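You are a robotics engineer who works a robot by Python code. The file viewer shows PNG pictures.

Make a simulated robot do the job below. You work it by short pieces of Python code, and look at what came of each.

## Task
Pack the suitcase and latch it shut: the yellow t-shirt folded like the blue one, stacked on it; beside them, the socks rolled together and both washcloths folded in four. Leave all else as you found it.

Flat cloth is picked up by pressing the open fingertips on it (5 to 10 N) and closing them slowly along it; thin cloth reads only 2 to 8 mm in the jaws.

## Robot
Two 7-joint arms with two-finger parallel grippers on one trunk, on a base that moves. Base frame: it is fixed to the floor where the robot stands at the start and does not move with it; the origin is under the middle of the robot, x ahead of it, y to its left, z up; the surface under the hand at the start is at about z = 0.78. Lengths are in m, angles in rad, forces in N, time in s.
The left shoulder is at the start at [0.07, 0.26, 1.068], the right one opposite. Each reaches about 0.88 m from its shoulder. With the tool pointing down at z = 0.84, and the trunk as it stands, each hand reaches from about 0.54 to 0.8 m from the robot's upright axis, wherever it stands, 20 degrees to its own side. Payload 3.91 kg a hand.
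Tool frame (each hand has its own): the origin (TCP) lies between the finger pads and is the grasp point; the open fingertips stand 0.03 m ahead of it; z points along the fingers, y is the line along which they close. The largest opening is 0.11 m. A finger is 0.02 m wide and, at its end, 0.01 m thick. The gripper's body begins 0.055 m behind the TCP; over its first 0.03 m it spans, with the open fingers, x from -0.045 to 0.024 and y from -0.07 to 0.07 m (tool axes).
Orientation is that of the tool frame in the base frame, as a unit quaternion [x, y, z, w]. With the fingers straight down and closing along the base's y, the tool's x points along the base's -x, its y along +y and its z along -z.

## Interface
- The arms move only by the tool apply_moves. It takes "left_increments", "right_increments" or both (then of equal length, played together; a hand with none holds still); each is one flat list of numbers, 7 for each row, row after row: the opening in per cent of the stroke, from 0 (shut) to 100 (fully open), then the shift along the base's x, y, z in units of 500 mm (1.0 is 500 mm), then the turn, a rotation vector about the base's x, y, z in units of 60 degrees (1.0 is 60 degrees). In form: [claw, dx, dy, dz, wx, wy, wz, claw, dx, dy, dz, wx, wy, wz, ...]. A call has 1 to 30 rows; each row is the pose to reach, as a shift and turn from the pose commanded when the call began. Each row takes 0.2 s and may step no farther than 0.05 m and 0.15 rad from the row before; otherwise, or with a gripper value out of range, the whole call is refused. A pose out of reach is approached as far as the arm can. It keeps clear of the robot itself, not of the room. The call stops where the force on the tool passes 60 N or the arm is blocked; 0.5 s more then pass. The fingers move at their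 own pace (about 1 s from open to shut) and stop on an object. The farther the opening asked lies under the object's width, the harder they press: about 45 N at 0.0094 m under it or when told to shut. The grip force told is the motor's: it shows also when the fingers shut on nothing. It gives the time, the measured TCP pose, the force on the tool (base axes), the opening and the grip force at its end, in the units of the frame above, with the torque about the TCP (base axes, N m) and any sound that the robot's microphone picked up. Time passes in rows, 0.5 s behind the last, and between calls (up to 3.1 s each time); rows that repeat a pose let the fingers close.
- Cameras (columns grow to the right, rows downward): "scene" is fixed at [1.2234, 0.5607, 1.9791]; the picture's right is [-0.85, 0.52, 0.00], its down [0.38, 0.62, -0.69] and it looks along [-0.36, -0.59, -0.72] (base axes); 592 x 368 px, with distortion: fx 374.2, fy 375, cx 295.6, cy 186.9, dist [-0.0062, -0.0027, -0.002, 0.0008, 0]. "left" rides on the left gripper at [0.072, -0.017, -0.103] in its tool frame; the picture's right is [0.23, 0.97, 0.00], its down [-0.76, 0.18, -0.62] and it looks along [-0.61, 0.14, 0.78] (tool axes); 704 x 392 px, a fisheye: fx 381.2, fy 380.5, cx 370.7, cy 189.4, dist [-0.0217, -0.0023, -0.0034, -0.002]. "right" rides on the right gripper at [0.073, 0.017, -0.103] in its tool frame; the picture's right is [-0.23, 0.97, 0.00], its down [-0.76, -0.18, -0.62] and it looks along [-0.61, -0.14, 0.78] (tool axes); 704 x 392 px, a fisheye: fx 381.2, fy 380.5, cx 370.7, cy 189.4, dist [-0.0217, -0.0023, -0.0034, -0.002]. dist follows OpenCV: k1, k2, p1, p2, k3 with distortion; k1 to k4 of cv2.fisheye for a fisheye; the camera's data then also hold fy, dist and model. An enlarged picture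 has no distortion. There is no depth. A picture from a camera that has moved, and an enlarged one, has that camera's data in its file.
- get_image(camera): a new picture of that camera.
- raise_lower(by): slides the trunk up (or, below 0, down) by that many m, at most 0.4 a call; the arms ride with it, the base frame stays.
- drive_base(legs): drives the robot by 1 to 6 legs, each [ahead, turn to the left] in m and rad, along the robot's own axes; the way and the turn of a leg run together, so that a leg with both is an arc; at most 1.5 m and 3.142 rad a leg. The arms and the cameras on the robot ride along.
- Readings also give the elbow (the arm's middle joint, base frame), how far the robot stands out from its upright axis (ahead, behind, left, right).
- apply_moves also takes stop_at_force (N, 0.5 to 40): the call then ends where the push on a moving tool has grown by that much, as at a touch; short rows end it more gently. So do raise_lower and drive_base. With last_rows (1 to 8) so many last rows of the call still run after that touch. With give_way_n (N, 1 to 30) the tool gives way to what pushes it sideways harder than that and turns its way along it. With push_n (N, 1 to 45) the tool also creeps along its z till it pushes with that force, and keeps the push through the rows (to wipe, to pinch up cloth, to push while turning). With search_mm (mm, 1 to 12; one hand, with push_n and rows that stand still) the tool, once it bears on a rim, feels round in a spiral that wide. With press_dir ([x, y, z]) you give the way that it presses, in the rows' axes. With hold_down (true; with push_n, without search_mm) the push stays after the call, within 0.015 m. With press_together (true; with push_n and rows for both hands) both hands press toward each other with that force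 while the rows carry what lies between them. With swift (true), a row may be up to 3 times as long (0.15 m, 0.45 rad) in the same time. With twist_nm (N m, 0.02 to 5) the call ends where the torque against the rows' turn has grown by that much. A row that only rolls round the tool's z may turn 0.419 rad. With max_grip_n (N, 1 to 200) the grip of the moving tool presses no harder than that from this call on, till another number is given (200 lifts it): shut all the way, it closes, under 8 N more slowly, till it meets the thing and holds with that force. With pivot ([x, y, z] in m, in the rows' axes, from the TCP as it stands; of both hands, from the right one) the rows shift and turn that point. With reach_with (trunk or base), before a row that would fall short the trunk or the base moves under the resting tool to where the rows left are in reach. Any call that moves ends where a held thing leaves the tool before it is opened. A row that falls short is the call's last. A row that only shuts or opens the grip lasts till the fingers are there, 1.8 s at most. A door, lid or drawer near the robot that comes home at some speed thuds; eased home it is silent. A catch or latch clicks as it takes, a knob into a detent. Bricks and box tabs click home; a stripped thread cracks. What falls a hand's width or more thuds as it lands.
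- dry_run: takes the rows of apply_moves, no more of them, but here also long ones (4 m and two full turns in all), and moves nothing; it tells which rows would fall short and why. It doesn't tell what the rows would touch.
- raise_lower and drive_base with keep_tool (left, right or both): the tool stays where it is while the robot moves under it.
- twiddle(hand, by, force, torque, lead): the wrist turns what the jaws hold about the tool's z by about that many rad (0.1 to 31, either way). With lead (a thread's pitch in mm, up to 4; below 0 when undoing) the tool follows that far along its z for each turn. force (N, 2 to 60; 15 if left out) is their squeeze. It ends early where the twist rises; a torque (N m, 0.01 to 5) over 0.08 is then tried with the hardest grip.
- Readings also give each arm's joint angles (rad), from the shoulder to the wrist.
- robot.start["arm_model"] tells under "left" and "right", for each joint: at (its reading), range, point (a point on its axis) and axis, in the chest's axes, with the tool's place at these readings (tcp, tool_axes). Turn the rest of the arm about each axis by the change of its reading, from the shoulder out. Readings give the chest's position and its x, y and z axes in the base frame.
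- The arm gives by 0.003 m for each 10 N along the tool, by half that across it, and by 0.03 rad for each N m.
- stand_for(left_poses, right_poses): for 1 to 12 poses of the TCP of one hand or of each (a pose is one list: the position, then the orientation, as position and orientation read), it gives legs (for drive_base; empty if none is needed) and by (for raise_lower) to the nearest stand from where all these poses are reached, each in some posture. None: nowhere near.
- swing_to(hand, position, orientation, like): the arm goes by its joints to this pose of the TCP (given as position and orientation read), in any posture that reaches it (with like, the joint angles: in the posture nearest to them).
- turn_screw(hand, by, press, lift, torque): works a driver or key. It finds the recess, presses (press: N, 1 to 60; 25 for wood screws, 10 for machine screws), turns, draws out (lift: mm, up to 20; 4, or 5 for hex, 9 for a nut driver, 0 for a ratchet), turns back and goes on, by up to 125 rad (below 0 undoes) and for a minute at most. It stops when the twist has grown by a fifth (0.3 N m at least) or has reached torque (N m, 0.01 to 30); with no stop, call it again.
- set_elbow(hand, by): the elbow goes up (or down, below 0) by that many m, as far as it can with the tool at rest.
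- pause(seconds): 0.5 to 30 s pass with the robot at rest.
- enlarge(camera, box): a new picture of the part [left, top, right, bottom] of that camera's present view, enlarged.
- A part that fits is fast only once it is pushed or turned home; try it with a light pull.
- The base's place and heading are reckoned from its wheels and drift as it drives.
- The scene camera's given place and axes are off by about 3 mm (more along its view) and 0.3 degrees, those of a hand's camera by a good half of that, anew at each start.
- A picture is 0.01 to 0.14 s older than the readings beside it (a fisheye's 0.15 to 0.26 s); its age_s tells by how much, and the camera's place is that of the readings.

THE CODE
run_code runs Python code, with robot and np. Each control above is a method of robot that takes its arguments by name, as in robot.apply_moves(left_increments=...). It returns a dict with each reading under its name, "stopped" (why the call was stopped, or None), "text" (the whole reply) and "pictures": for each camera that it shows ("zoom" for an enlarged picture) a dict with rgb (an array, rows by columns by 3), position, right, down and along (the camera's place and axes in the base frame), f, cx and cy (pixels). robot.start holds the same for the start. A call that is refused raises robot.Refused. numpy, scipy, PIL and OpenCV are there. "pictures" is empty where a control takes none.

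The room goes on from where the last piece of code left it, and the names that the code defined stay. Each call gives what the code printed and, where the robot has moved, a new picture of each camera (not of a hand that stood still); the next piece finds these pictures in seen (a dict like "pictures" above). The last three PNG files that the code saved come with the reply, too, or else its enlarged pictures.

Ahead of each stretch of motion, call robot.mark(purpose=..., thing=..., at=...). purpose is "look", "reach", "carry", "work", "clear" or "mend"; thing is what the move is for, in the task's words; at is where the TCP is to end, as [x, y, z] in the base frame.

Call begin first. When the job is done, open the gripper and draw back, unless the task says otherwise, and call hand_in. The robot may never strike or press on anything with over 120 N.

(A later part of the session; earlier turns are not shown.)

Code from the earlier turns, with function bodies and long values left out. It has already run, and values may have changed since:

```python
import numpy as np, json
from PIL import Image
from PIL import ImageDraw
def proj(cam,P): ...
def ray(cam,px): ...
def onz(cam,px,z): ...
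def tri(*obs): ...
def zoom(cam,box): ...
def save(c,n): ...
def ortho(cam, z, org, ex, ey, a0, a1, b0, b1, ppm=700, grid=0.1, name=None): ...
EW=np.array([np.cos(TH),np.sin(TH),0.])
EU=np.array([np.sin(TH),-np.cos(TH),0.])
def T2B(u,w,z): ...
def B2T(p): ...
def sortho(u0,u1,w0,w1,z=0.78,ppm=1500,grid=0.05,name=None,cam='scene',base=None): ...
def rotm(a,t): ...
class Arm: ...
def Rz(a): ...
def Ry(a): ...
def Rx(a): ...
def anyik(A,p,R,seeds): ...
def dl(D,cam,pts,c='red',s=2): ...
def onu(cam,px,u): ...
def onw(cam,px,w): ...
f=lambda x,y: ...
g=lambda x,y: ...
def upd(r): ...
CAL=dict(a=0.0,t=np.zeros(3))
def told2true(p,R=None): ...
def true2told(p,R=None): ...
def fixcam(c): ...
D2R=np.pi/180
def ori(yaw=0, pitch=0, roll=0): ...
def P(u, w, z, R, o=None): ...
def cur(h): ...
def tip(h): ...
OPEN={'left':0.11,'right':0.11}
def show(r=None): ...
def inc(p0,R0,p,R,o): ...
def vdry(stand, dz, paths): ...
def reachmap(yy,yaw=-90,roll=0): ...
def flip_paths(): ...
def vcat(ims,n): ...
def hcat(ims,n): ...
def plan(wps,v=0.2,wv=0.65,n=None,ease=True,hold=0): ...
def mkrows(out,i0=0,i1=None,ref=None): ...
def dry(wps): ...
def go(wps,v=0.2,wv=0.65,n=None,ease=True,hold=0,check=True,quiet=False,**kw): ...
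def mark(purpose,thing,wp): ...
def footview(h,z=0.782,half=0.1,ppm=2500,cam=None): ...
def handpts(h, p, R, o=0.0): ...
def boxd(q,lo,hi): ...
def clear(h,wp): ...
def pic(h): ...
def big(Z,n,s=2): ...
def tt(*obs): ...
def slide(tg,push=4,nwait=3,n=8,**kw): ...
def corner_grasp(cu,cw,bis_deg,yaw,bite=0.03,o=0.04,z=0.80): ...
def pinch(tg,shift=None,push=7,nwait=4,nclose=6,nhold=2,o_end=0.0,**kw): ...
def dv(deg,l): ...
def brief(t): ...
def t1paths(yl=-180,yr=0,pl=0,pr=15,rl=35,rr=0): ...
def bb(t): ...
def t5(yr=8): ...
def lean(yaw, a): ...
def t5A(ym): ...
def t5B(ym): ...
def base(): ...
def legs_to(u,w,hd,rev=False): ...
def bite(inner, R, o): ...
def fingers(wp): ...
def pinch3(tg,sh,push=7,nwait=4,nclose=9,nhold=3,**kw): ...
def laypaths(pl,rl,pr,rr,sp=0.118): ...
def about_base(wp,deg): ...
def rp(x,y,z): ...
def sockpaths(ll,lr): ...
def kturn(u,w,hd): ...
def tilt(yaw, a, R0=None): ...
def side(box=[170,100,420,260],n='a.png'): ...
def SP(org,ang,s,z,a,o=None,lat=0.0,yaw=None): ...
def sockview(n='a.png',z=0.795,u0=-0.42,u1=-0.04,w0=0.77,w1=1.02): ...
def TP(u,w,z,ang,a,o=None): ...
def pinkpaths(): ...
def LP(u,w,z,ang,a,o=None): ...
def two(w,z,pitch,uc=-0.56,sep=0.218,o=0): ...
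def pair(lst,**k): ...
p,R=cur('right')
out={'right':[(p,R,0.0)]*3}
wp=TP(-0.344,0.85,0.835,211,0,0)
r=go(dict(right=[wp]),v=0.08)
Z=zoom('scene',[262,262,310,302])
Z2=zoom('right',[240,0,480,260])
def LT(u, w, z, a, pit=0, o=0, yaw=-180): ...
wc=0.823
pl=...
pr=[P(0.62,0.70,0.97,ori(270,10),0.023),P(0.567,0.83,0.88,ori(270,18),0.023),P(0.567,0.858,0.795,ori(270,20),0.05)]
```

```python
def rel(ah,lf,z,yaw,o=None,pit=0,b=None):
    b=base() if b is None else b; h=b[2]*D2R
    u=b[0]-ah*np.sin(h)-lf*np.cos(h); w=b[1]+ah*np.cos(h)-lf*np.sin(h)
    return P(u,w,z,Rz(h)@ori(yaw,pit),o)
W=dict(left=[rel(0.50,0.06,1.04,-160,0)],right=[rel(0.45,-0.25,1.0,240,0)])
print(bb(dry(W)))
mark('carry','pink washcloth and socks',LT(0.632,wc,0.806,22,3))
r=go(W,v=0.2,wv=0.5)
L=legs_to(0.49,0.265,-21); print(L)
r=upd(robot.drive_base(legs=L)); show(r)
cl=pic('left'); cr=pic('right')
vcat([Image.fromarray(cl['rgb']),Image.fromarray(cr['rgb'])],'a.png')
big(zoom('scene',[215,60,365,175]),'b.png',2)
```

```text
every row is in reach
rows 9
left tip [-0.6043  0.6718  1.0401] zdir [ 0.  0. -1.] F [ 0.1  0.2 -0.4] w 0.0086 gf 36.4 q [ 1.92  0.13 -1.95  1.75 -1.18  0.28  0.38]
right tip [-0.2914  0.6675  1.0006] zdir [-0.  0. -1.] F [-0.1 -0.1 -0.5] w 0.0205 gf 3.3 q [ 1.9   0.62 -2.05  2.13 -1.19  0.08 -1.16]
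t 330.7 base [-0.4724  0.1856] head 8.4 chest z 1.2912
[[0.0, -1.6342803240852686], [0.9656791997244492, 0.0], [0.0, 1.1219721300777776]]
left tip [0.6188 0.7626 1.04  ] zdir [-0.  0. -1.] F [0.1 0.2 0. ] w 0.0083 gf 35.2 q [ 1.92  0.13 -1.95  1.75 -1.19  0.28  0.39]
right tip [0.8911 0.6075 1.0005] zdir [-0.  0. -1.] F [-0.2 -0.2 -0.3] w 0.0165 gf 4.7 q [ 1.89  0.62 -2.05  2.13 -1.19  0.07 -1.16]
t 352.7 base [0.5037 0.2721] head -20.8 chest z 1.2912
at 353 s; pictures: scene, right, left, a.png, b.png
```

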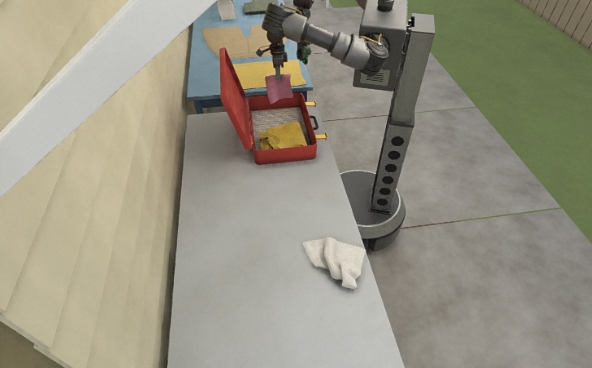

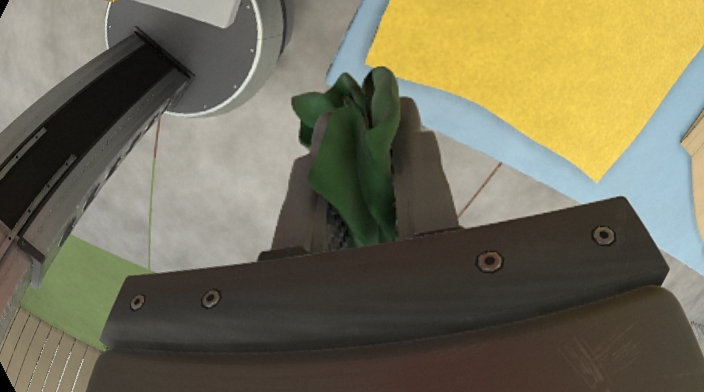

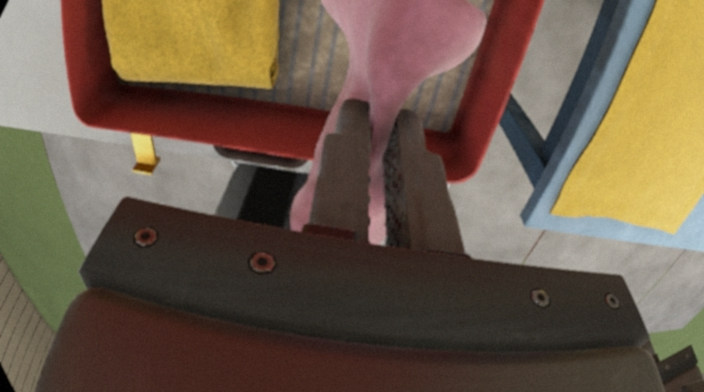

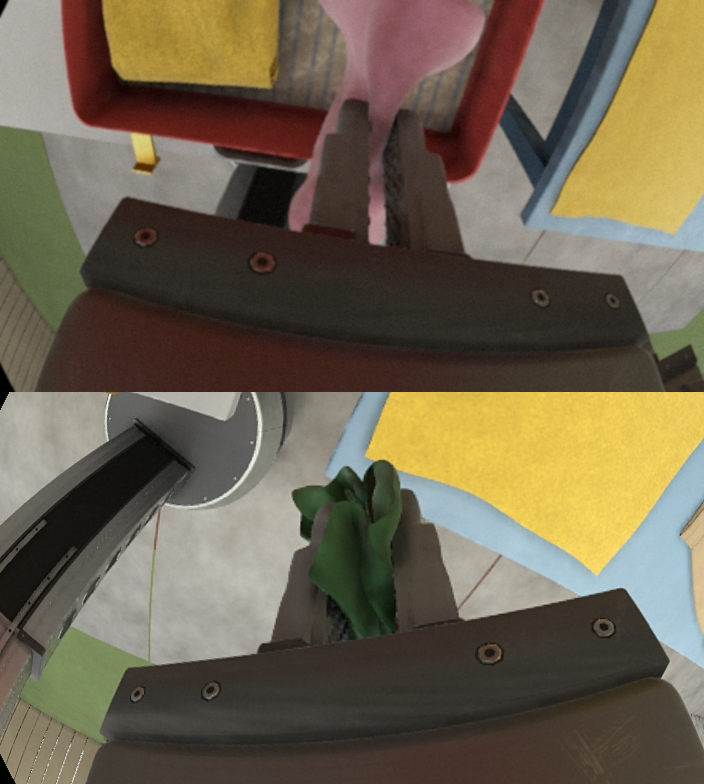

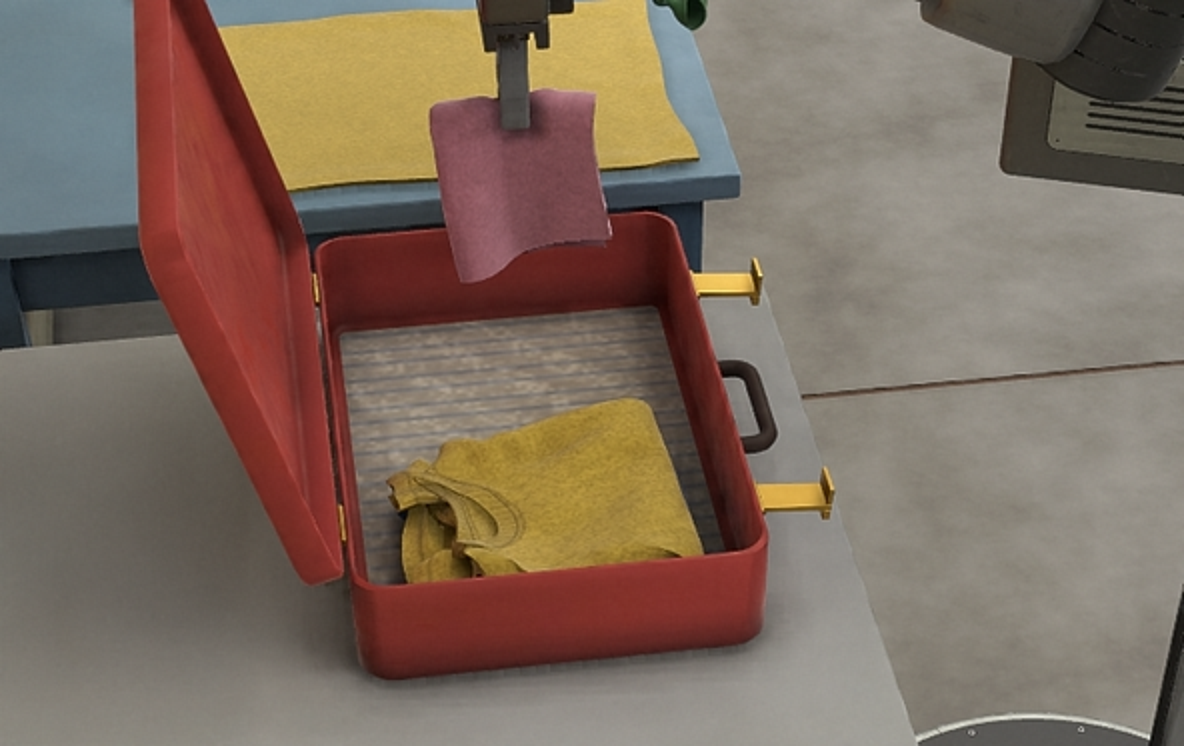

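```python
Zl=fixcam(zoom('left',[40,0,560,220]))
I=ortho(cl,0.867,[0,0],EU,EW,0.26,0.82,0.54,0.84,ppm=2200,grid=0.02)
D=ImageDraw.Draw(I); f=lambda u,w:((u-0.26)*2200,(0.84-w)*2200)
D.line([f(.305,.84),f(.305,.609),f(.752,.609),f(.752,.84)],fill='cyan',width=1)
I.save('a.png')
Zs=zoom('scene',[235,95,335,175])
I2=ortho(Zs,0.867,[0,0],EU,EW,0.26,0.82,0.54,0.94,ppm=2200,grid=0.02); D=ImageDraw.Draw(I2); f=lambda u,w:((u-0.26)*2200,(0.94-w)*2200)
D.line([f(.305,.907),f(.305,.609),f(.752,.609),f(.752,.907),f(.305,.907)],fill='cyan',width=1); I2.save('b.png')
Zt=zoom('scene',[255,55,305,105]); big(Zt,'c.png',2)
t=tip('left'); print(t, proj(Zt,T2B(*t))*2)
```

```text
[0.6188 0.7626 1.04  ] [528.5637 344.7686]
at 354 s; pictures: a.png, b.png, c.png
```

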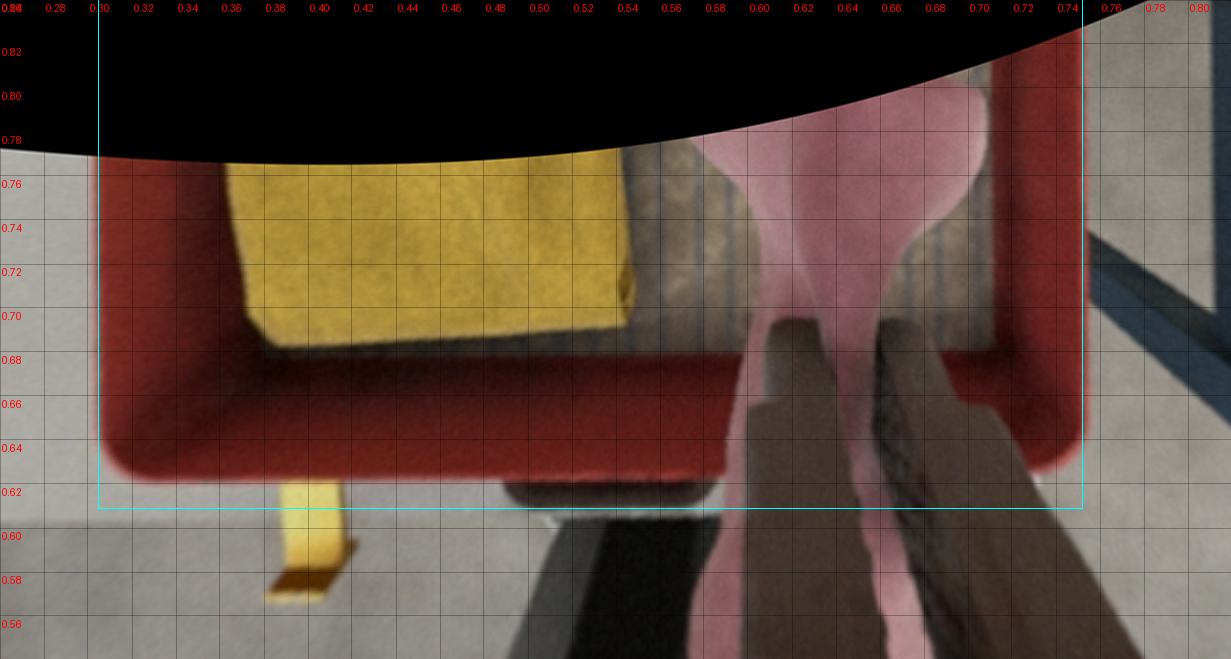

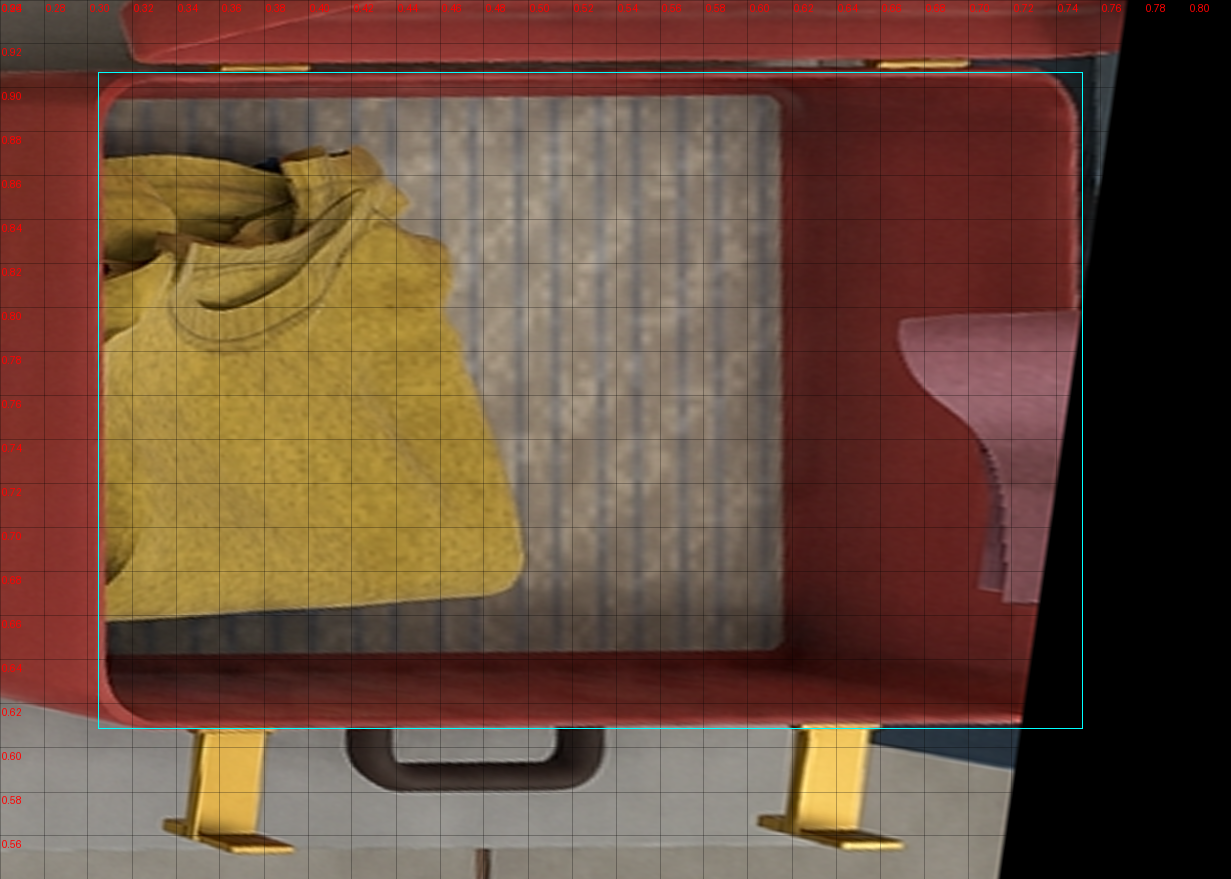

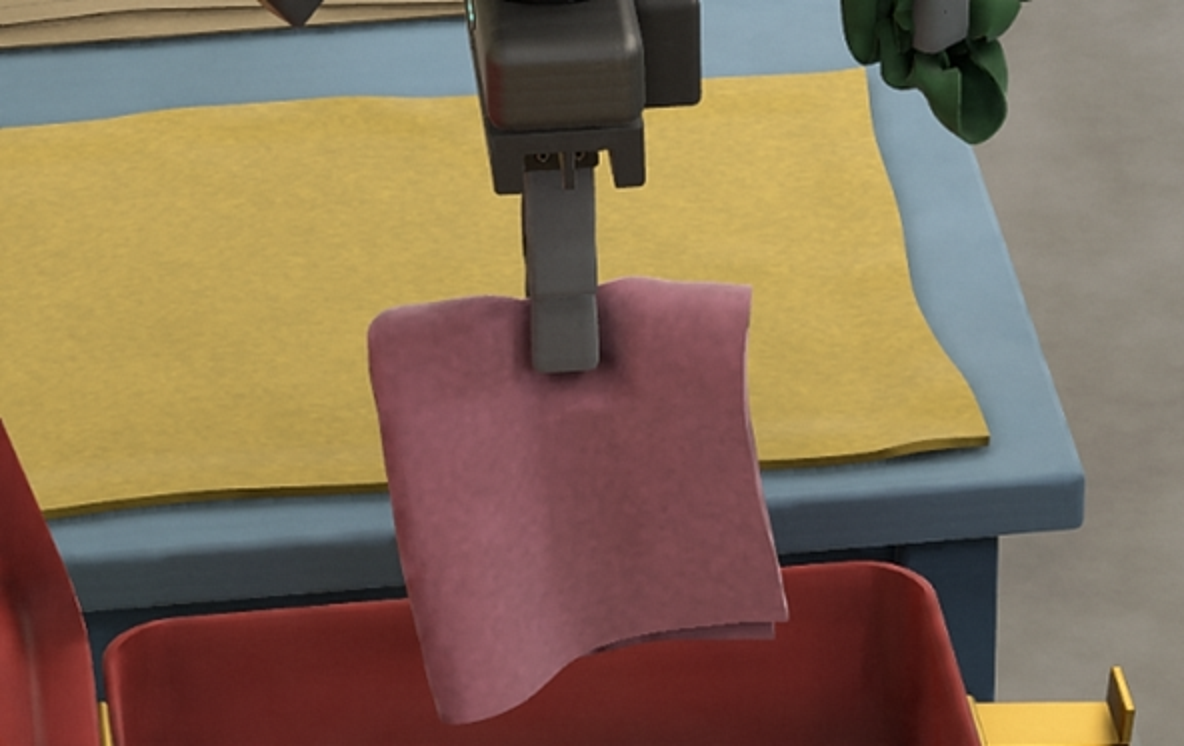

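```python
CAL['t']=CAL['t']+T2B(-0.001,-0.0105,0)
print(tip('left'),base())
wc=0.826
pl=[LT(0.74,0.80,1.02,6,6),LT(0.812,wc-0.004,0.98,10,7),LT(0.812,wc-0.002,0.935,12,6),LT(0.77,wc,0.908,15,5),LT(0.72,wc,0.878,18,5),LT(0.672,wc,0.838,20,6),LT(0.642,wc,0.813,22,7)]
for w_ in pl[-3:]: print(clear('left',(w_[0],w_[1],0.009)))
W=dict(left=pl); print(bb(dry(W)))
mark('carry','pink washcloth',pl[-1])
r=go(dict(left=pl[:3]),v=0.16,quiet=True)
r=go(dict(left=pl[3:]),v=0.08)
Zs=zoom('scene',[235,85,335,165]); big(Zs,'b.png',2)
```

```text
[0.6178 0.7521 1.04  ] [  0.5027   0.2616 -20.7532]
{'finger': (0.018, 0.073, 0.091), 'body': (0.091, 0.081, 0.152), 'cam': (0.124, 0.031, 0.206), 'wrist': (0.171, 0.089, 0.241)}
{'finger': (0.057, 0.077, 0.05), 'body': (0.063, 0.07, 0.108), 'cam': (0.083, 0.022, 0.164), 'wrist': (0.132, 0.08, 0.197)}
{'finger': (0.063, 0.083, 0.025), 'body': (0.057, 0.066, 0.079), 'cam': (0.056, 0.016, 0.137), 'wrist': (0.107, 0.076, 0.167)}
every row is in reach
rows 16
left tip [0.6422 0.8259 0.8129] zdir [ 0.38  0.11 -0.92] F [0.2 0.1 0.1] w 0.0083 gf 35.5 q [ 1.45  0.26 -2.18  1.48 -0.53 -0.18 -0.04]
right tip [0.8907 0.5966 1.0004] zdir [-0.  0. -1.] F [-0.1 -0.1 -0.7] w 0.0165 gf 5.4 q [ 1.9   0.62 -2.05  2.13 -1.19  0.08 -1.16]
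t 361.1 base [0.5027 0.2616] head -20.8 chest z 1.2903
at 361 s; pictures: scene, left, b.png
```

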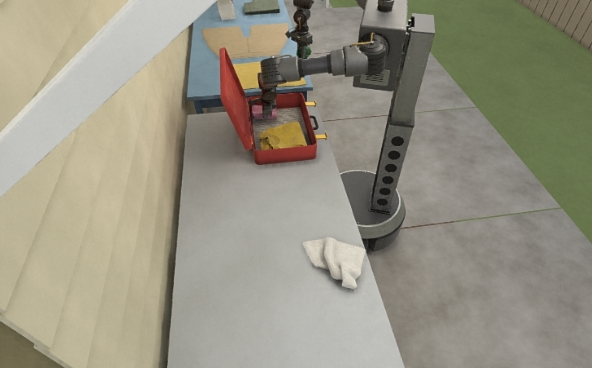

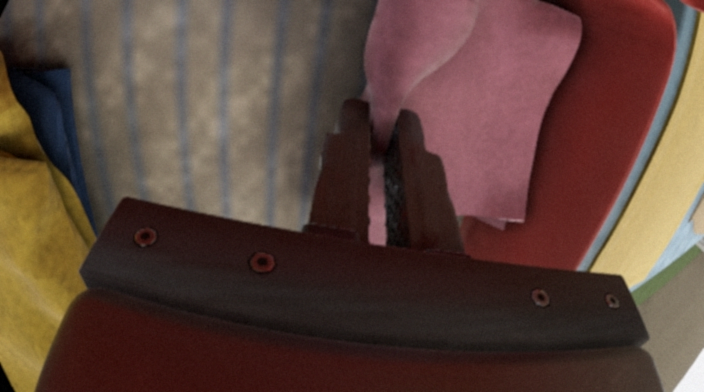

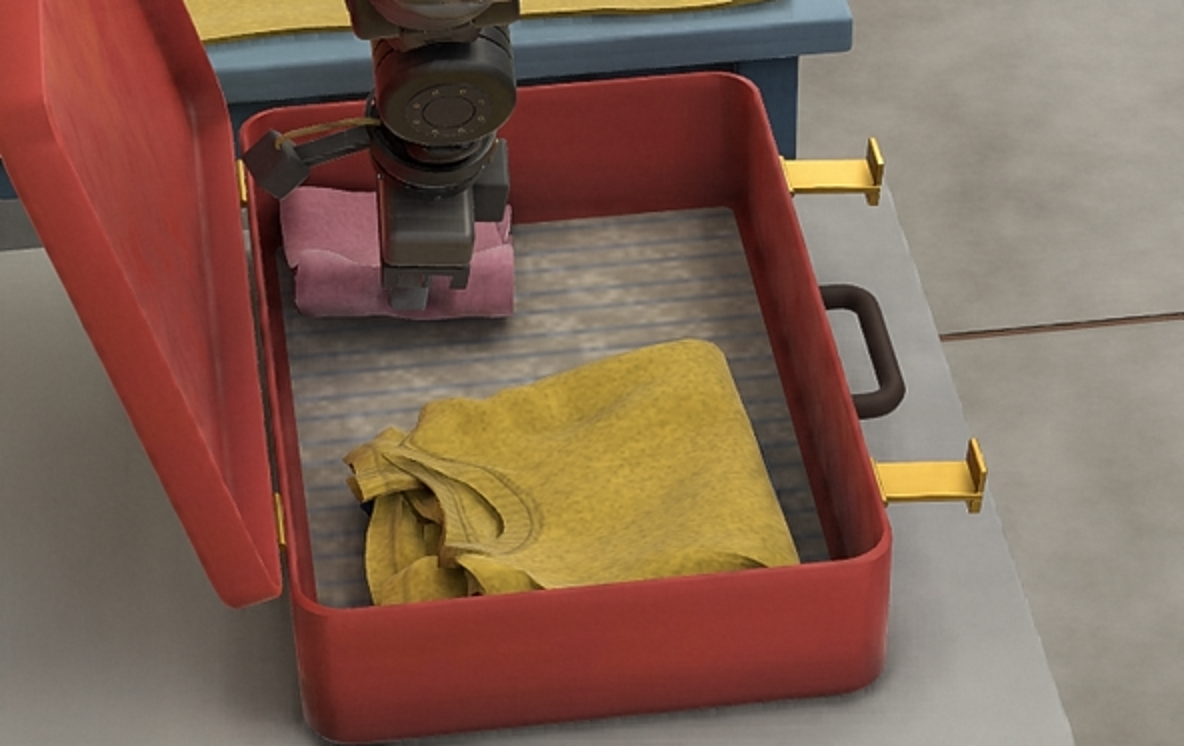

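```python
cl=pic('left')
Zl=fixcam(zoom('left',[340,0,620,260])); save(Zl,'a.png')
Zs2=zoom('scene',[252,98,288,124]); big(Zs2,'b.png',2)
for px in[(525,220),(503,230),(581,20),(535,120)]: print(px,B2T(onu(cl,px,0.741)) if False else onu(cl,px,0.741))
I=ortho(cl,0.79,[0,0],EU,EW,0.48,0.78,0.72,0.92,ppm=2500,grid=0.02,name='c.png')
```

```text
(525, 220) [0.741  0.7798 0.8314]
(503, 230) [0.741  0.7634 0.8199]
(581, 20) [0.741  0.8937 0.8197]
(535, 120) [0.741  0.8329 0.811 ]
at 362 s; pictures: a.png, b.png, c.png
```

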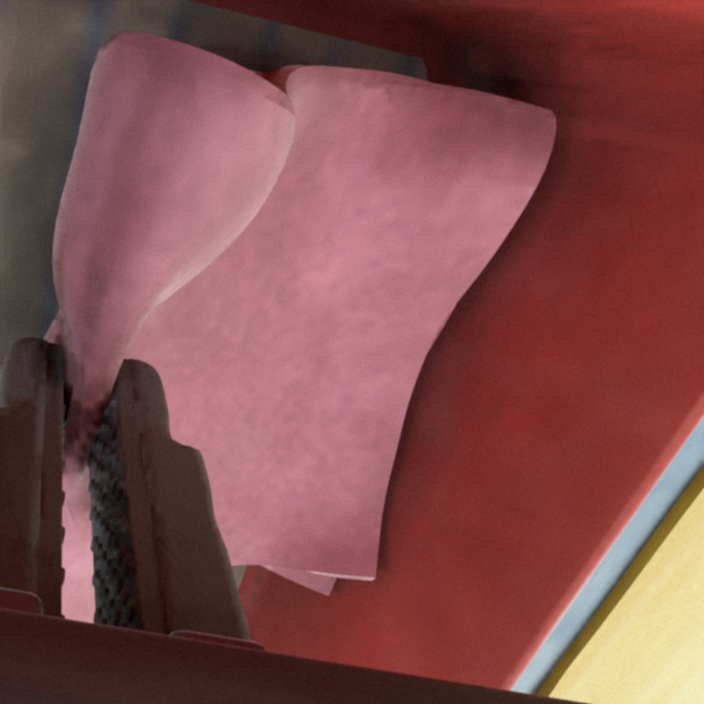

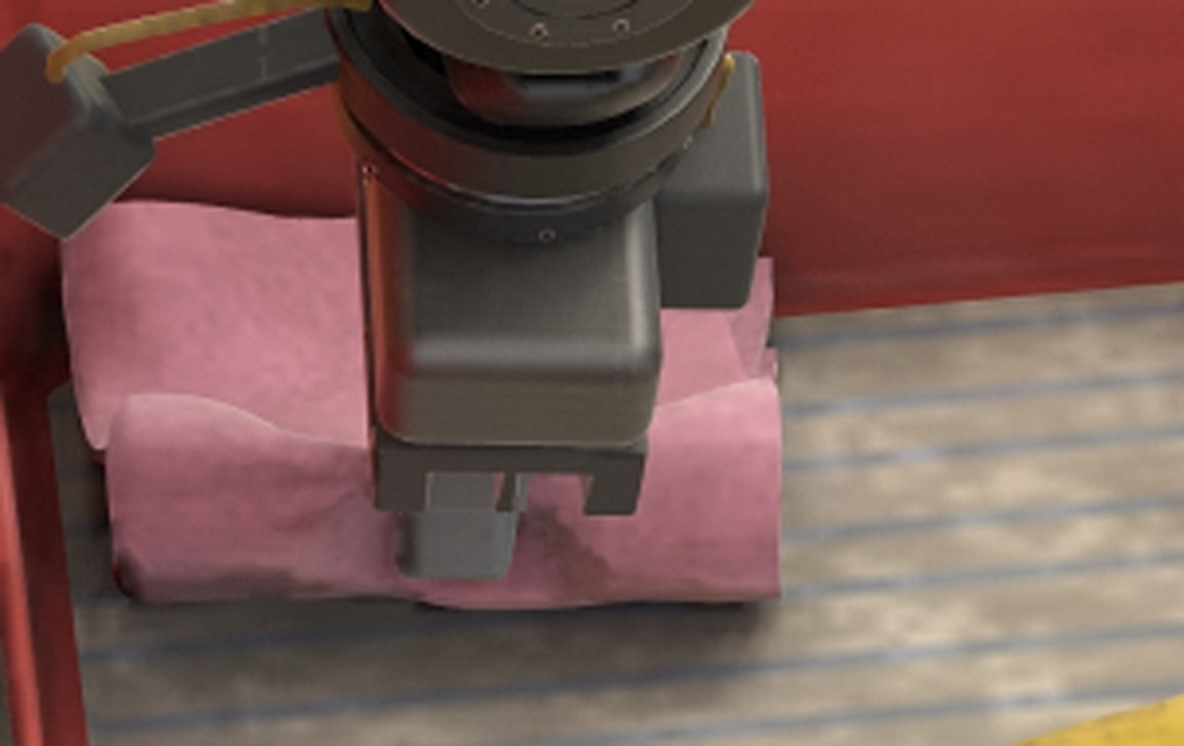

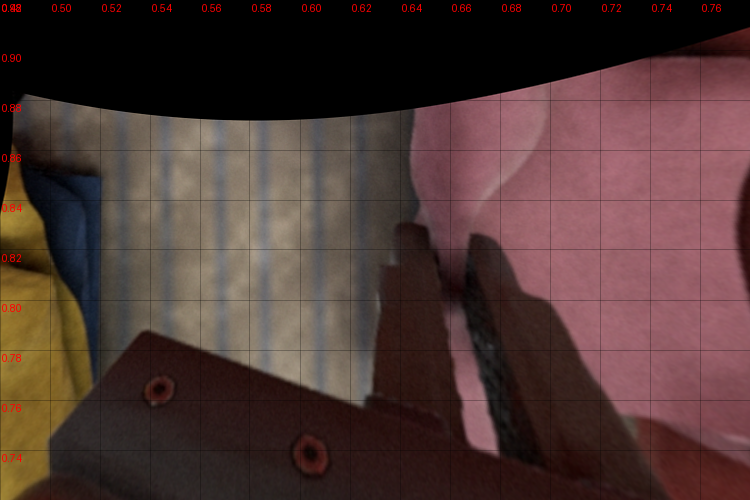

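```python
pl=[LT(0.629,wc,0.806,32,7),LT(0.626,wc,0.806,30,7,0.022),LT(0.598,wc,0.807,18,7,0.026),LT(0.588,wc-0.003,0.832,12,7,0.03)]
for w_ in pl: print(clear('left',(w_[0],w_[1],max(w_[2],0.009))))
mark('clear','pink washcloth',pl[-1])
r=go(dict(left=pl),v=0.045,wv=0.35,quiet=True)
r=go(dict(left=[LT(0.58,0.80,0.92,3,8,0.04)]),v=0.15)
cl=pic('left')
Zs2=zoom('scene',[250,96,290,126]); big(Zs2,'b.png',2)
Zl=fixcam(zoom('left',[280,0,620,200])); save(Zl,'a.png')
```

```text
{'finger': (0.063, 0.08, 0.015), 'body': (0.054, 0.068, 0.054), 'cam': (0.034, 0.008, 0.114), 'wrist': (0.084, 0.068, 0.139)}
{'finger': (0.063, 0.08, 0.012), 'body': (0.055, 0.067, 0.058), 'cam': (0.037, 0.009, 0.118), 'wrist': (0.088, 0.07, 0.143)}
{'finger': (0.063, 0.082, 0.017), 'body': (0.057, 0.066, 0.079), 'cam': (0.056, 0.017, 0.137), 'wrist': (0.108, 0.075, 0.169)}
{'finger': (0.066, 0.082, 0.044), 'body': (0.071, 0.077, 0.114), 'cam': (0.088, 0.029, 0.169), 'wrist': (0.139, 0.087, 0.203)}
rows 6
left tip [0.5798 0.8001 0.9205] zdir [ 0.05  0.14 -0.99] F [0.2 0.1 0.1] w 0.0393 gf 0.0 q [ 1.7   0.22 -2.09  1.74 -1.06 -0.1   0.29]
right tip [0.8904 0.5967 1.0004] zdir [-0.  0. -1.] F [-0.1 -0.3 -0.4] w 0.0165 gf 4.8 q [ 1.89  0.62 -2.05  2.13 -1.19  0.07 -1.16]
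t 366.7 base [0.5027 0.2616] head -20.8 chest z 1.2913
at 367 s; pictures: scene, left, b.png, a.png
```

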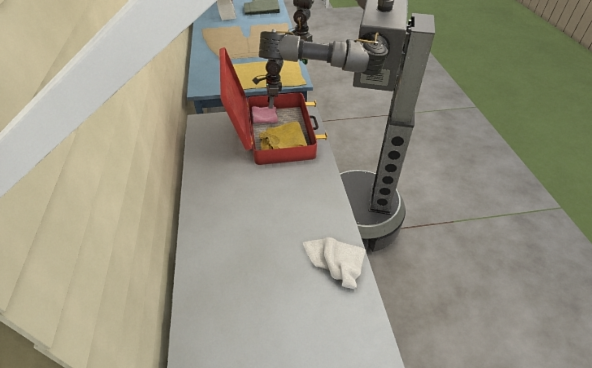

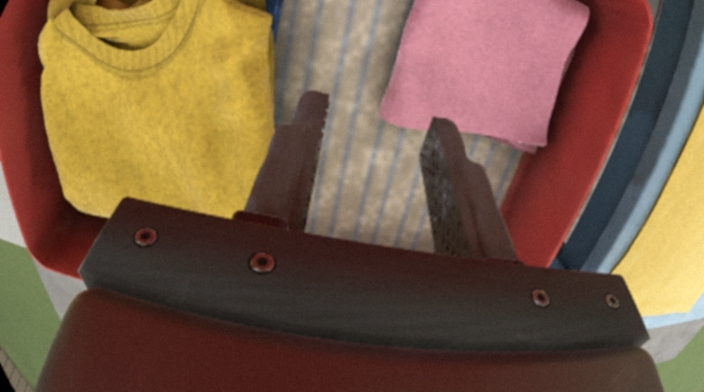

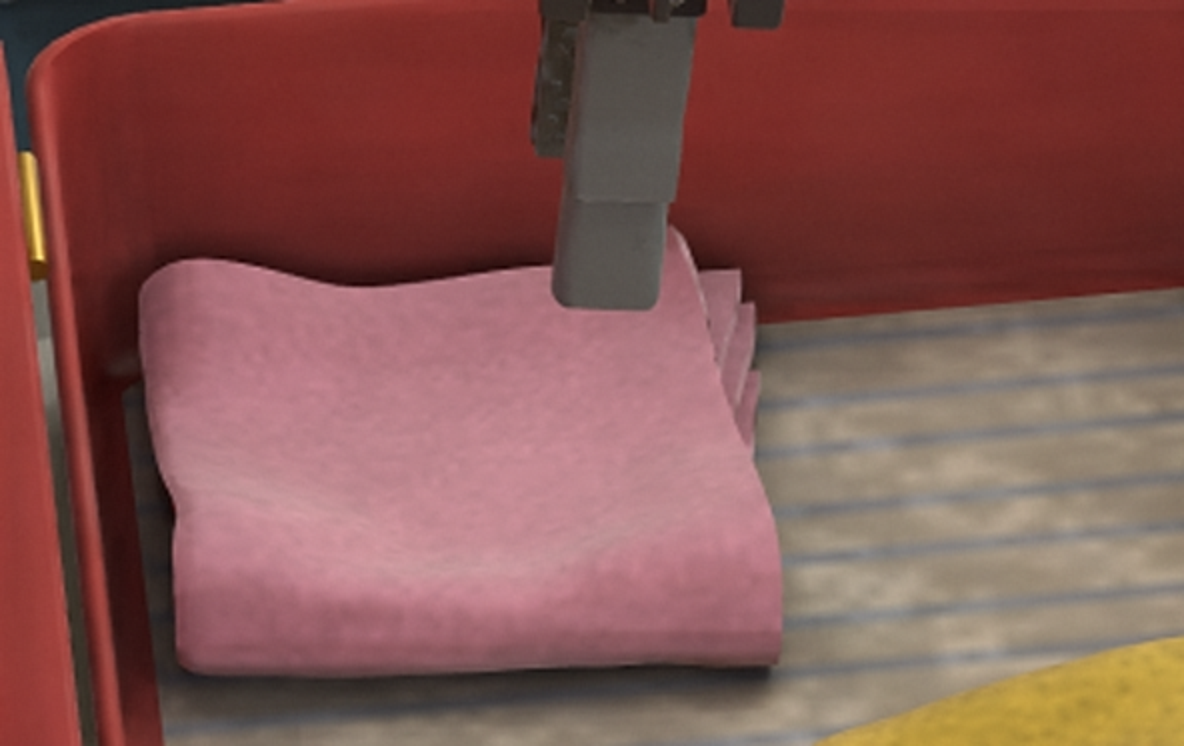

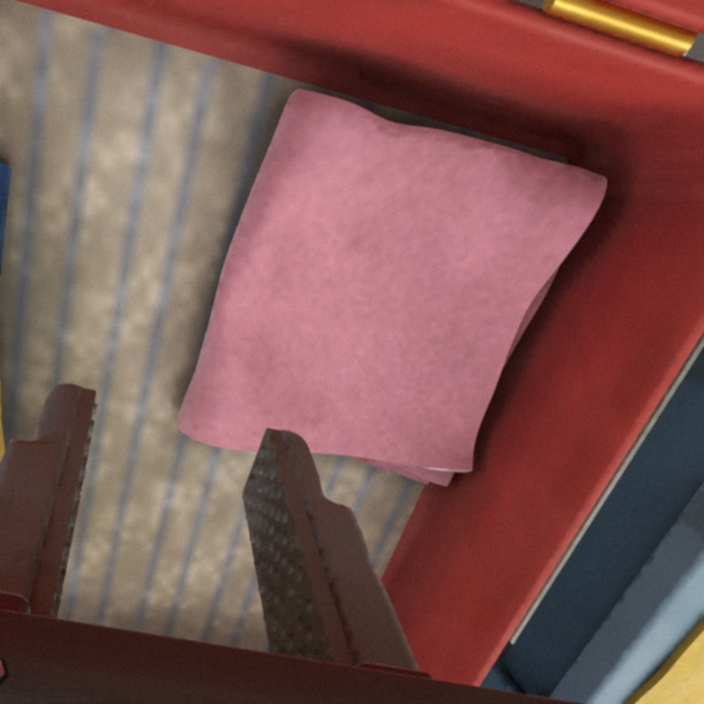

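```python
print('top corner',tt((Zs2,g(672,226)),(Zl,(472,471))))
print('2nd corner',tt((Zs2,g(739,270)),(Zl,(448,486))))
print('rear corner',tt((Zs2,g(160,270)),(Zl,(605,180))))
print('fold front',B2T(onz(Zs2,g(778,640),0.80)),B2T(onz(Zl,(181,425),0.80)),'fold rear',B2T(onz(Zs2,g(180,650),0.80)),B2T(onz(Zl,(293,93),0.80)))
print('3rd,4th',B2T(onu(Zs2,g(753,304),0.738)) if False else onu(Zs2,g(753,304),0.738),B2T(onz(Zs2,g(760,372),0.79)))
I=ortho(Zl,0.80,[0,0],EU,EW,0.48,0.78,0.68,0.92,ppm=2500,grid=0.02,name='c.png')
Zy=fixcam(zoom('left',[20,0,340,230])); ortho(Zy,0.835,[0,0],EU,EW,0.28,0.60,0.60,0.92,ppm=2500,grid=0.02,name='a.png')
```

```text
top corner (array([0.7494, 0.7721, 0.8016]), array([0.0003, 0.0003]))
2nd corner (array([0.7511, 0.7575, 0.7876]), array([0.0002, 0.0002]))
rear corner (array([0.7306, 0.8887, 0.8158]), array([0.0039, 0.0039]))
fold front [0.5976 0.7654 0.8   ] [0.6051 0.7675 0.8   ] fold rear [0.6123 0.8898 0.8   ] [0.6155 0.893  0.8   ]
3rd,4th [0.738  0.7557 0.7875] [0.7085 0.7573 0.79  ]
at 367 s; pictures: c.png, a.png
```

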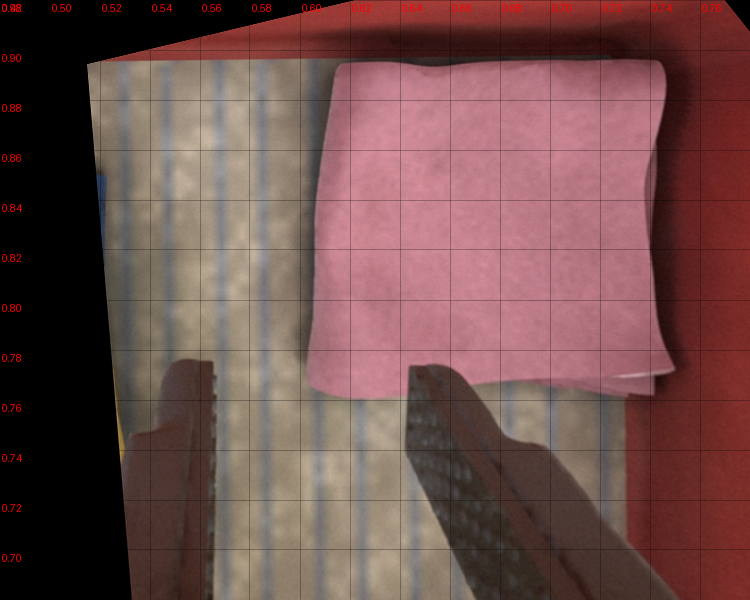

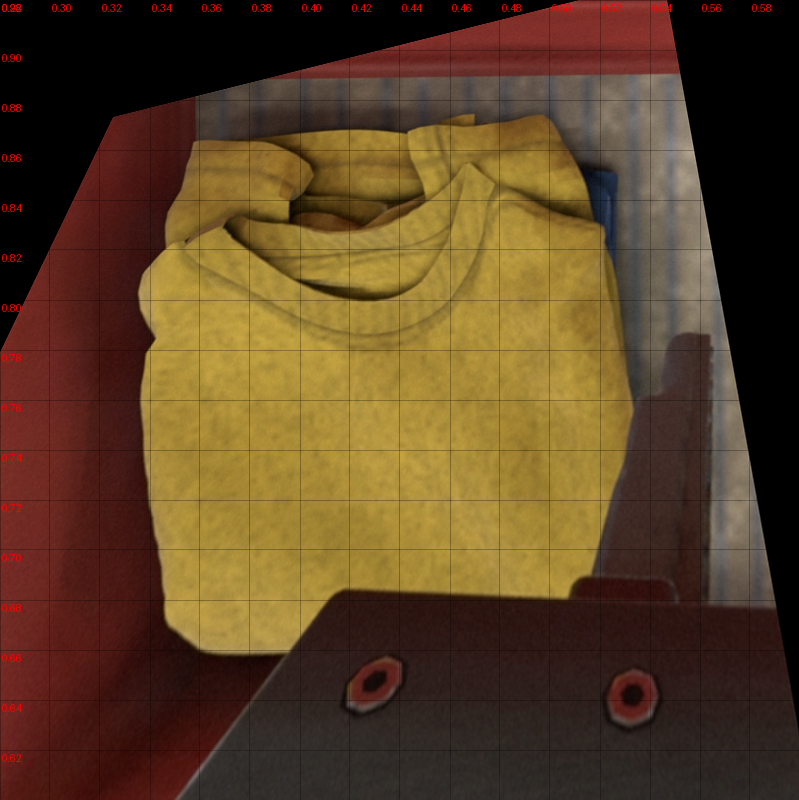

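```python
Wl=[P(0.50,0.76,0.97,ori(-165,5),0.046),rel(0.45,0.25,1.0,-120,0.046),rel(0.45,0.28,1.0,-100,0.046)]
Wr=[P(0.82,0.62,1.0,ori(232,2),0),P(0.64,0.71,0.965,ori(260,10),0),P(0.561,0.785,0.865,ori(270,17),0)]
print(bb(dry(dict(left=Wl,right=Wr))))
mark('carry','socks',P(0.559,0.858,0.797,ori(270,20)))
r=go(dict(left=Wl,right=Wr),v=0.2,wv=0.6)
Zs2=zoom('scene',[248,98,298,138]); big(Zs2,'b.png',2)
```

```text
every row is in reach
rows 14
left tip [0.4003 0.7819 0.9996] zdir [-0.  0. -1.] F [0.4 0.2 0.1] w 0.0442 gf 0.0 q [ 1.9   0.7  -2.05  2.13 -1.22  0.08  1.21]
right tip [0.562  0.7852 0.8649] zdir [-0.    0.29 -0.96] F [ 0.   0.2 -0.4] w 0.0165 gf 4.0 q [ 1.5  -0.32 -2.05  1.28 -1.02 -0.22 -1.87]
t 371.0 base [0.5027 0.2616] head -20.8 chest z 1.2898
at 371 s; pictures: scene, right, left, b.png
```

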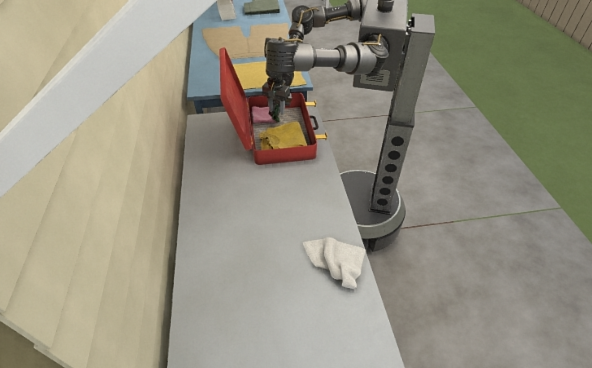

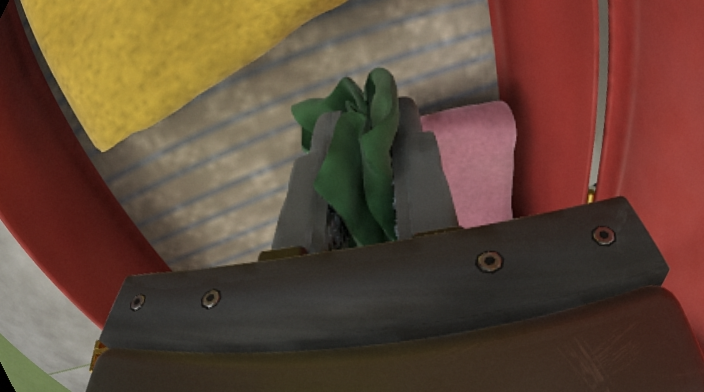

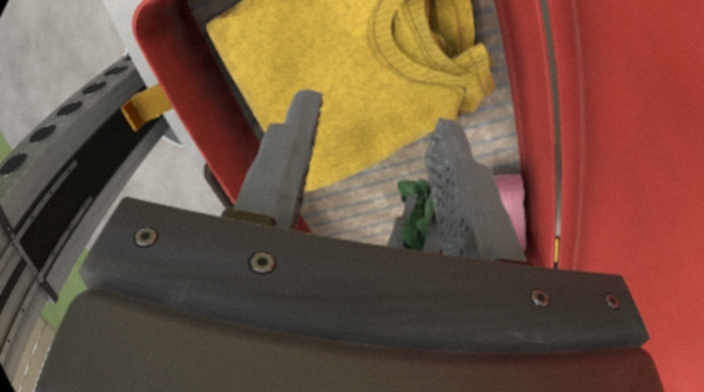

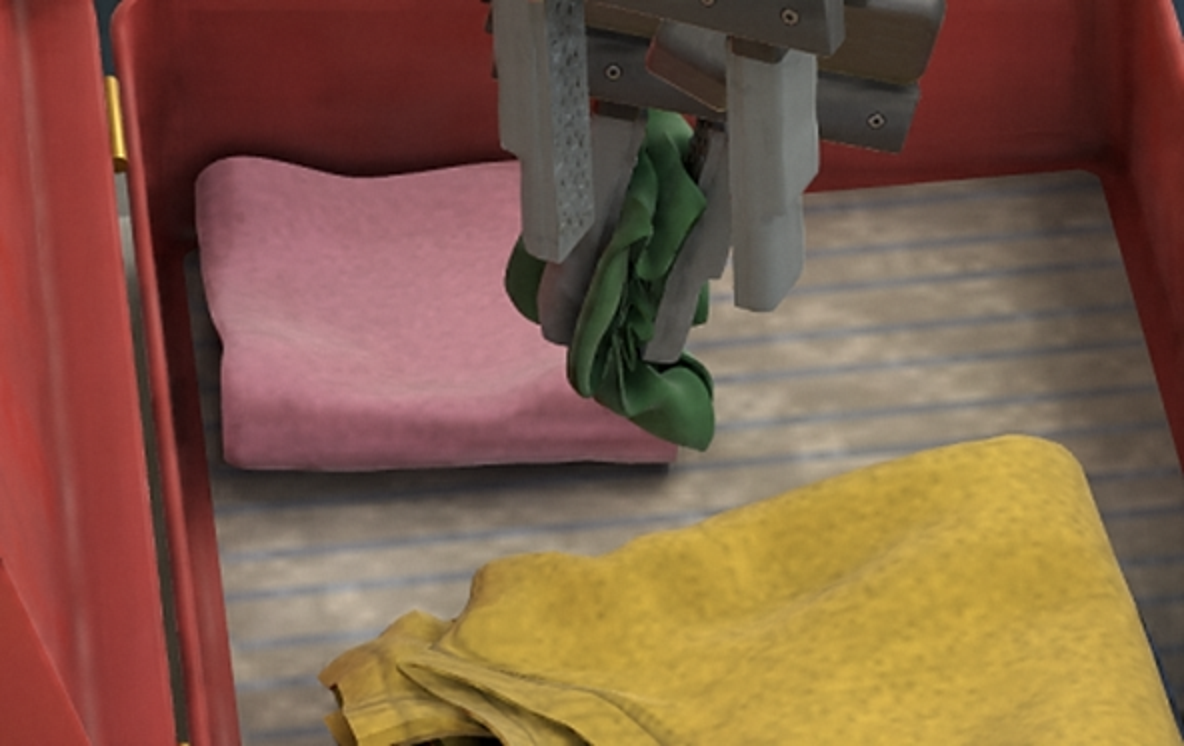

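```python
Wr=[P(0.561,0.825,0.822,ori(270,20),0),P(0.561,0.864,0.802,ori(270,22),0)]
Wo=[P(0.561,0.858,0.804,ori(270,22),0.04),P(0.561,0.842,0.811,ori(270,22),0.082)]
for w_ in Wr+Wo: print(clear('right',(w_[0],w_[1],max(w_[2],0.017))))
print(bb(dry(dict(right=Wr+Wo))))
r=go(dict(right=Wr),v=0.08,quiet=True)
mark('clear','socks',Wo[-1])
OPEN['right']=0.016
r=go(dict(right=Wo),v=0.03,hold=1,max_grip_n=200)
Zs2=zoom('scene',[248,98,298,138]); big(Zs2,'b.png',2)
```

```text
{'finger': (0.056, 0.076, 0.034), 'body': (0.07, 0.061, 0.097), 'cam': (0.116, 0.109, 0.155), 'wrist': (0.139, 0.124, 0.182)}
{'finger': (0.017, 0.058, 0.013), 'body': (0.04, 0.022, 0.074), 'cam': (0.078, 0.07, 0.133), 'wrist': (0.123, 0.087, 0.158)}
{'finger': (0.012, 0.055, 0.011), 'body': (0.043, 0.029, 0.076), 'cam': (0.084, 0.076, 0.135), 'wrist': (0.128, 0.093, 0.16)}
{'finger': (0.009, 0.041, 0.01), 'body': (0.055, 0.046, 0.083), 'cam': (0.099, 0.094, 0.142), 'wrist': (0.138, 0.11, 0.167)}
every row is in reach
rows 8
left tip [0.4002 0.782  0.9996] zdir [-0.  0. -1.] F [ 0.4 -0.1  0. ] w 0.0442 gf 0.1 q [ 1.89  0.7  -2.05  2.12 -1.22  0.07  1.21]
right tip [0.561  0.8423 0.8116] zdir [ 0.    0.37 -0.93] F [ 0.1  0.3 -0.3] w 0.0815 gf 0.0 q [ 1.18 -0.33 -1.72  0.84 -1.   -0.53 -2.47]
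t 375.9 base [0.5027 0.2616] head -20.8 chest z 1.2913
at 376 s; pictures: scene, right, b.png
```

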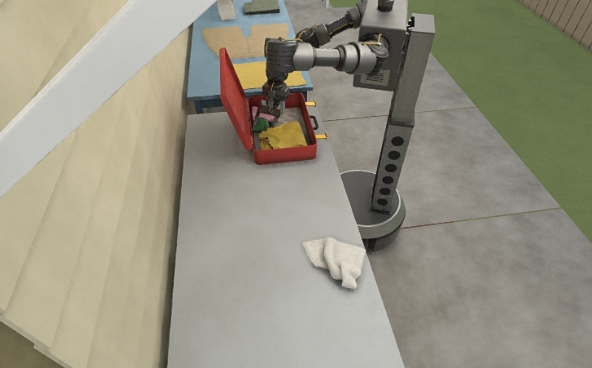

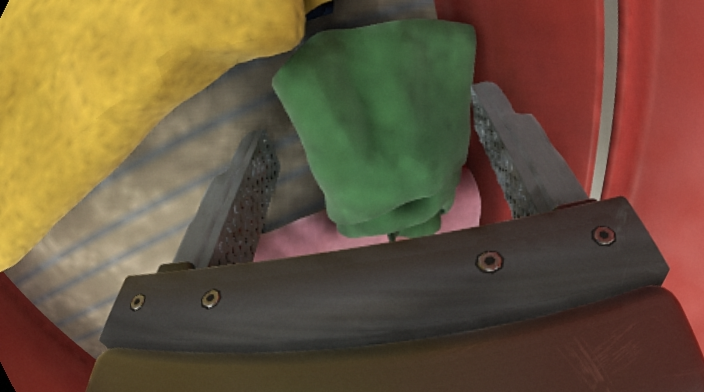

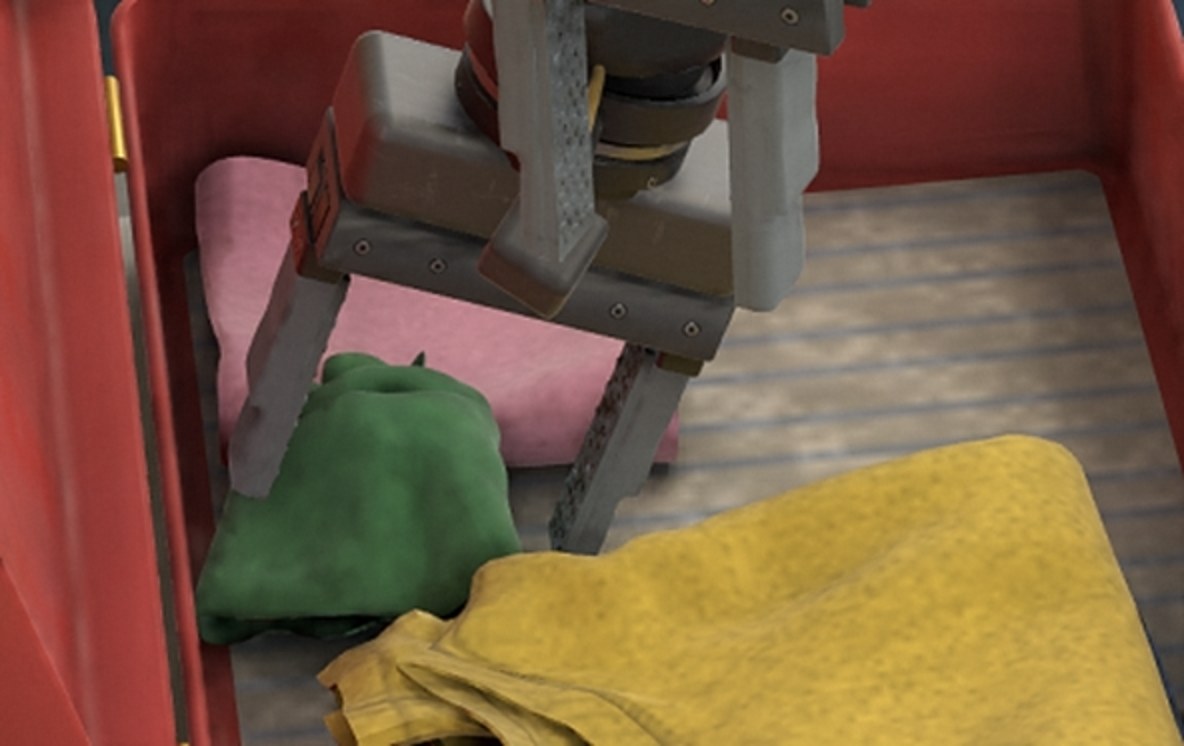

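```python
Z=sortho(-0.42,-0.10,0.49,0.79,0.785,3200,0.02,'a.png'); big(Z,'b.png',2)
```

```text
at 376 s; pictures: a.png, b.png
```

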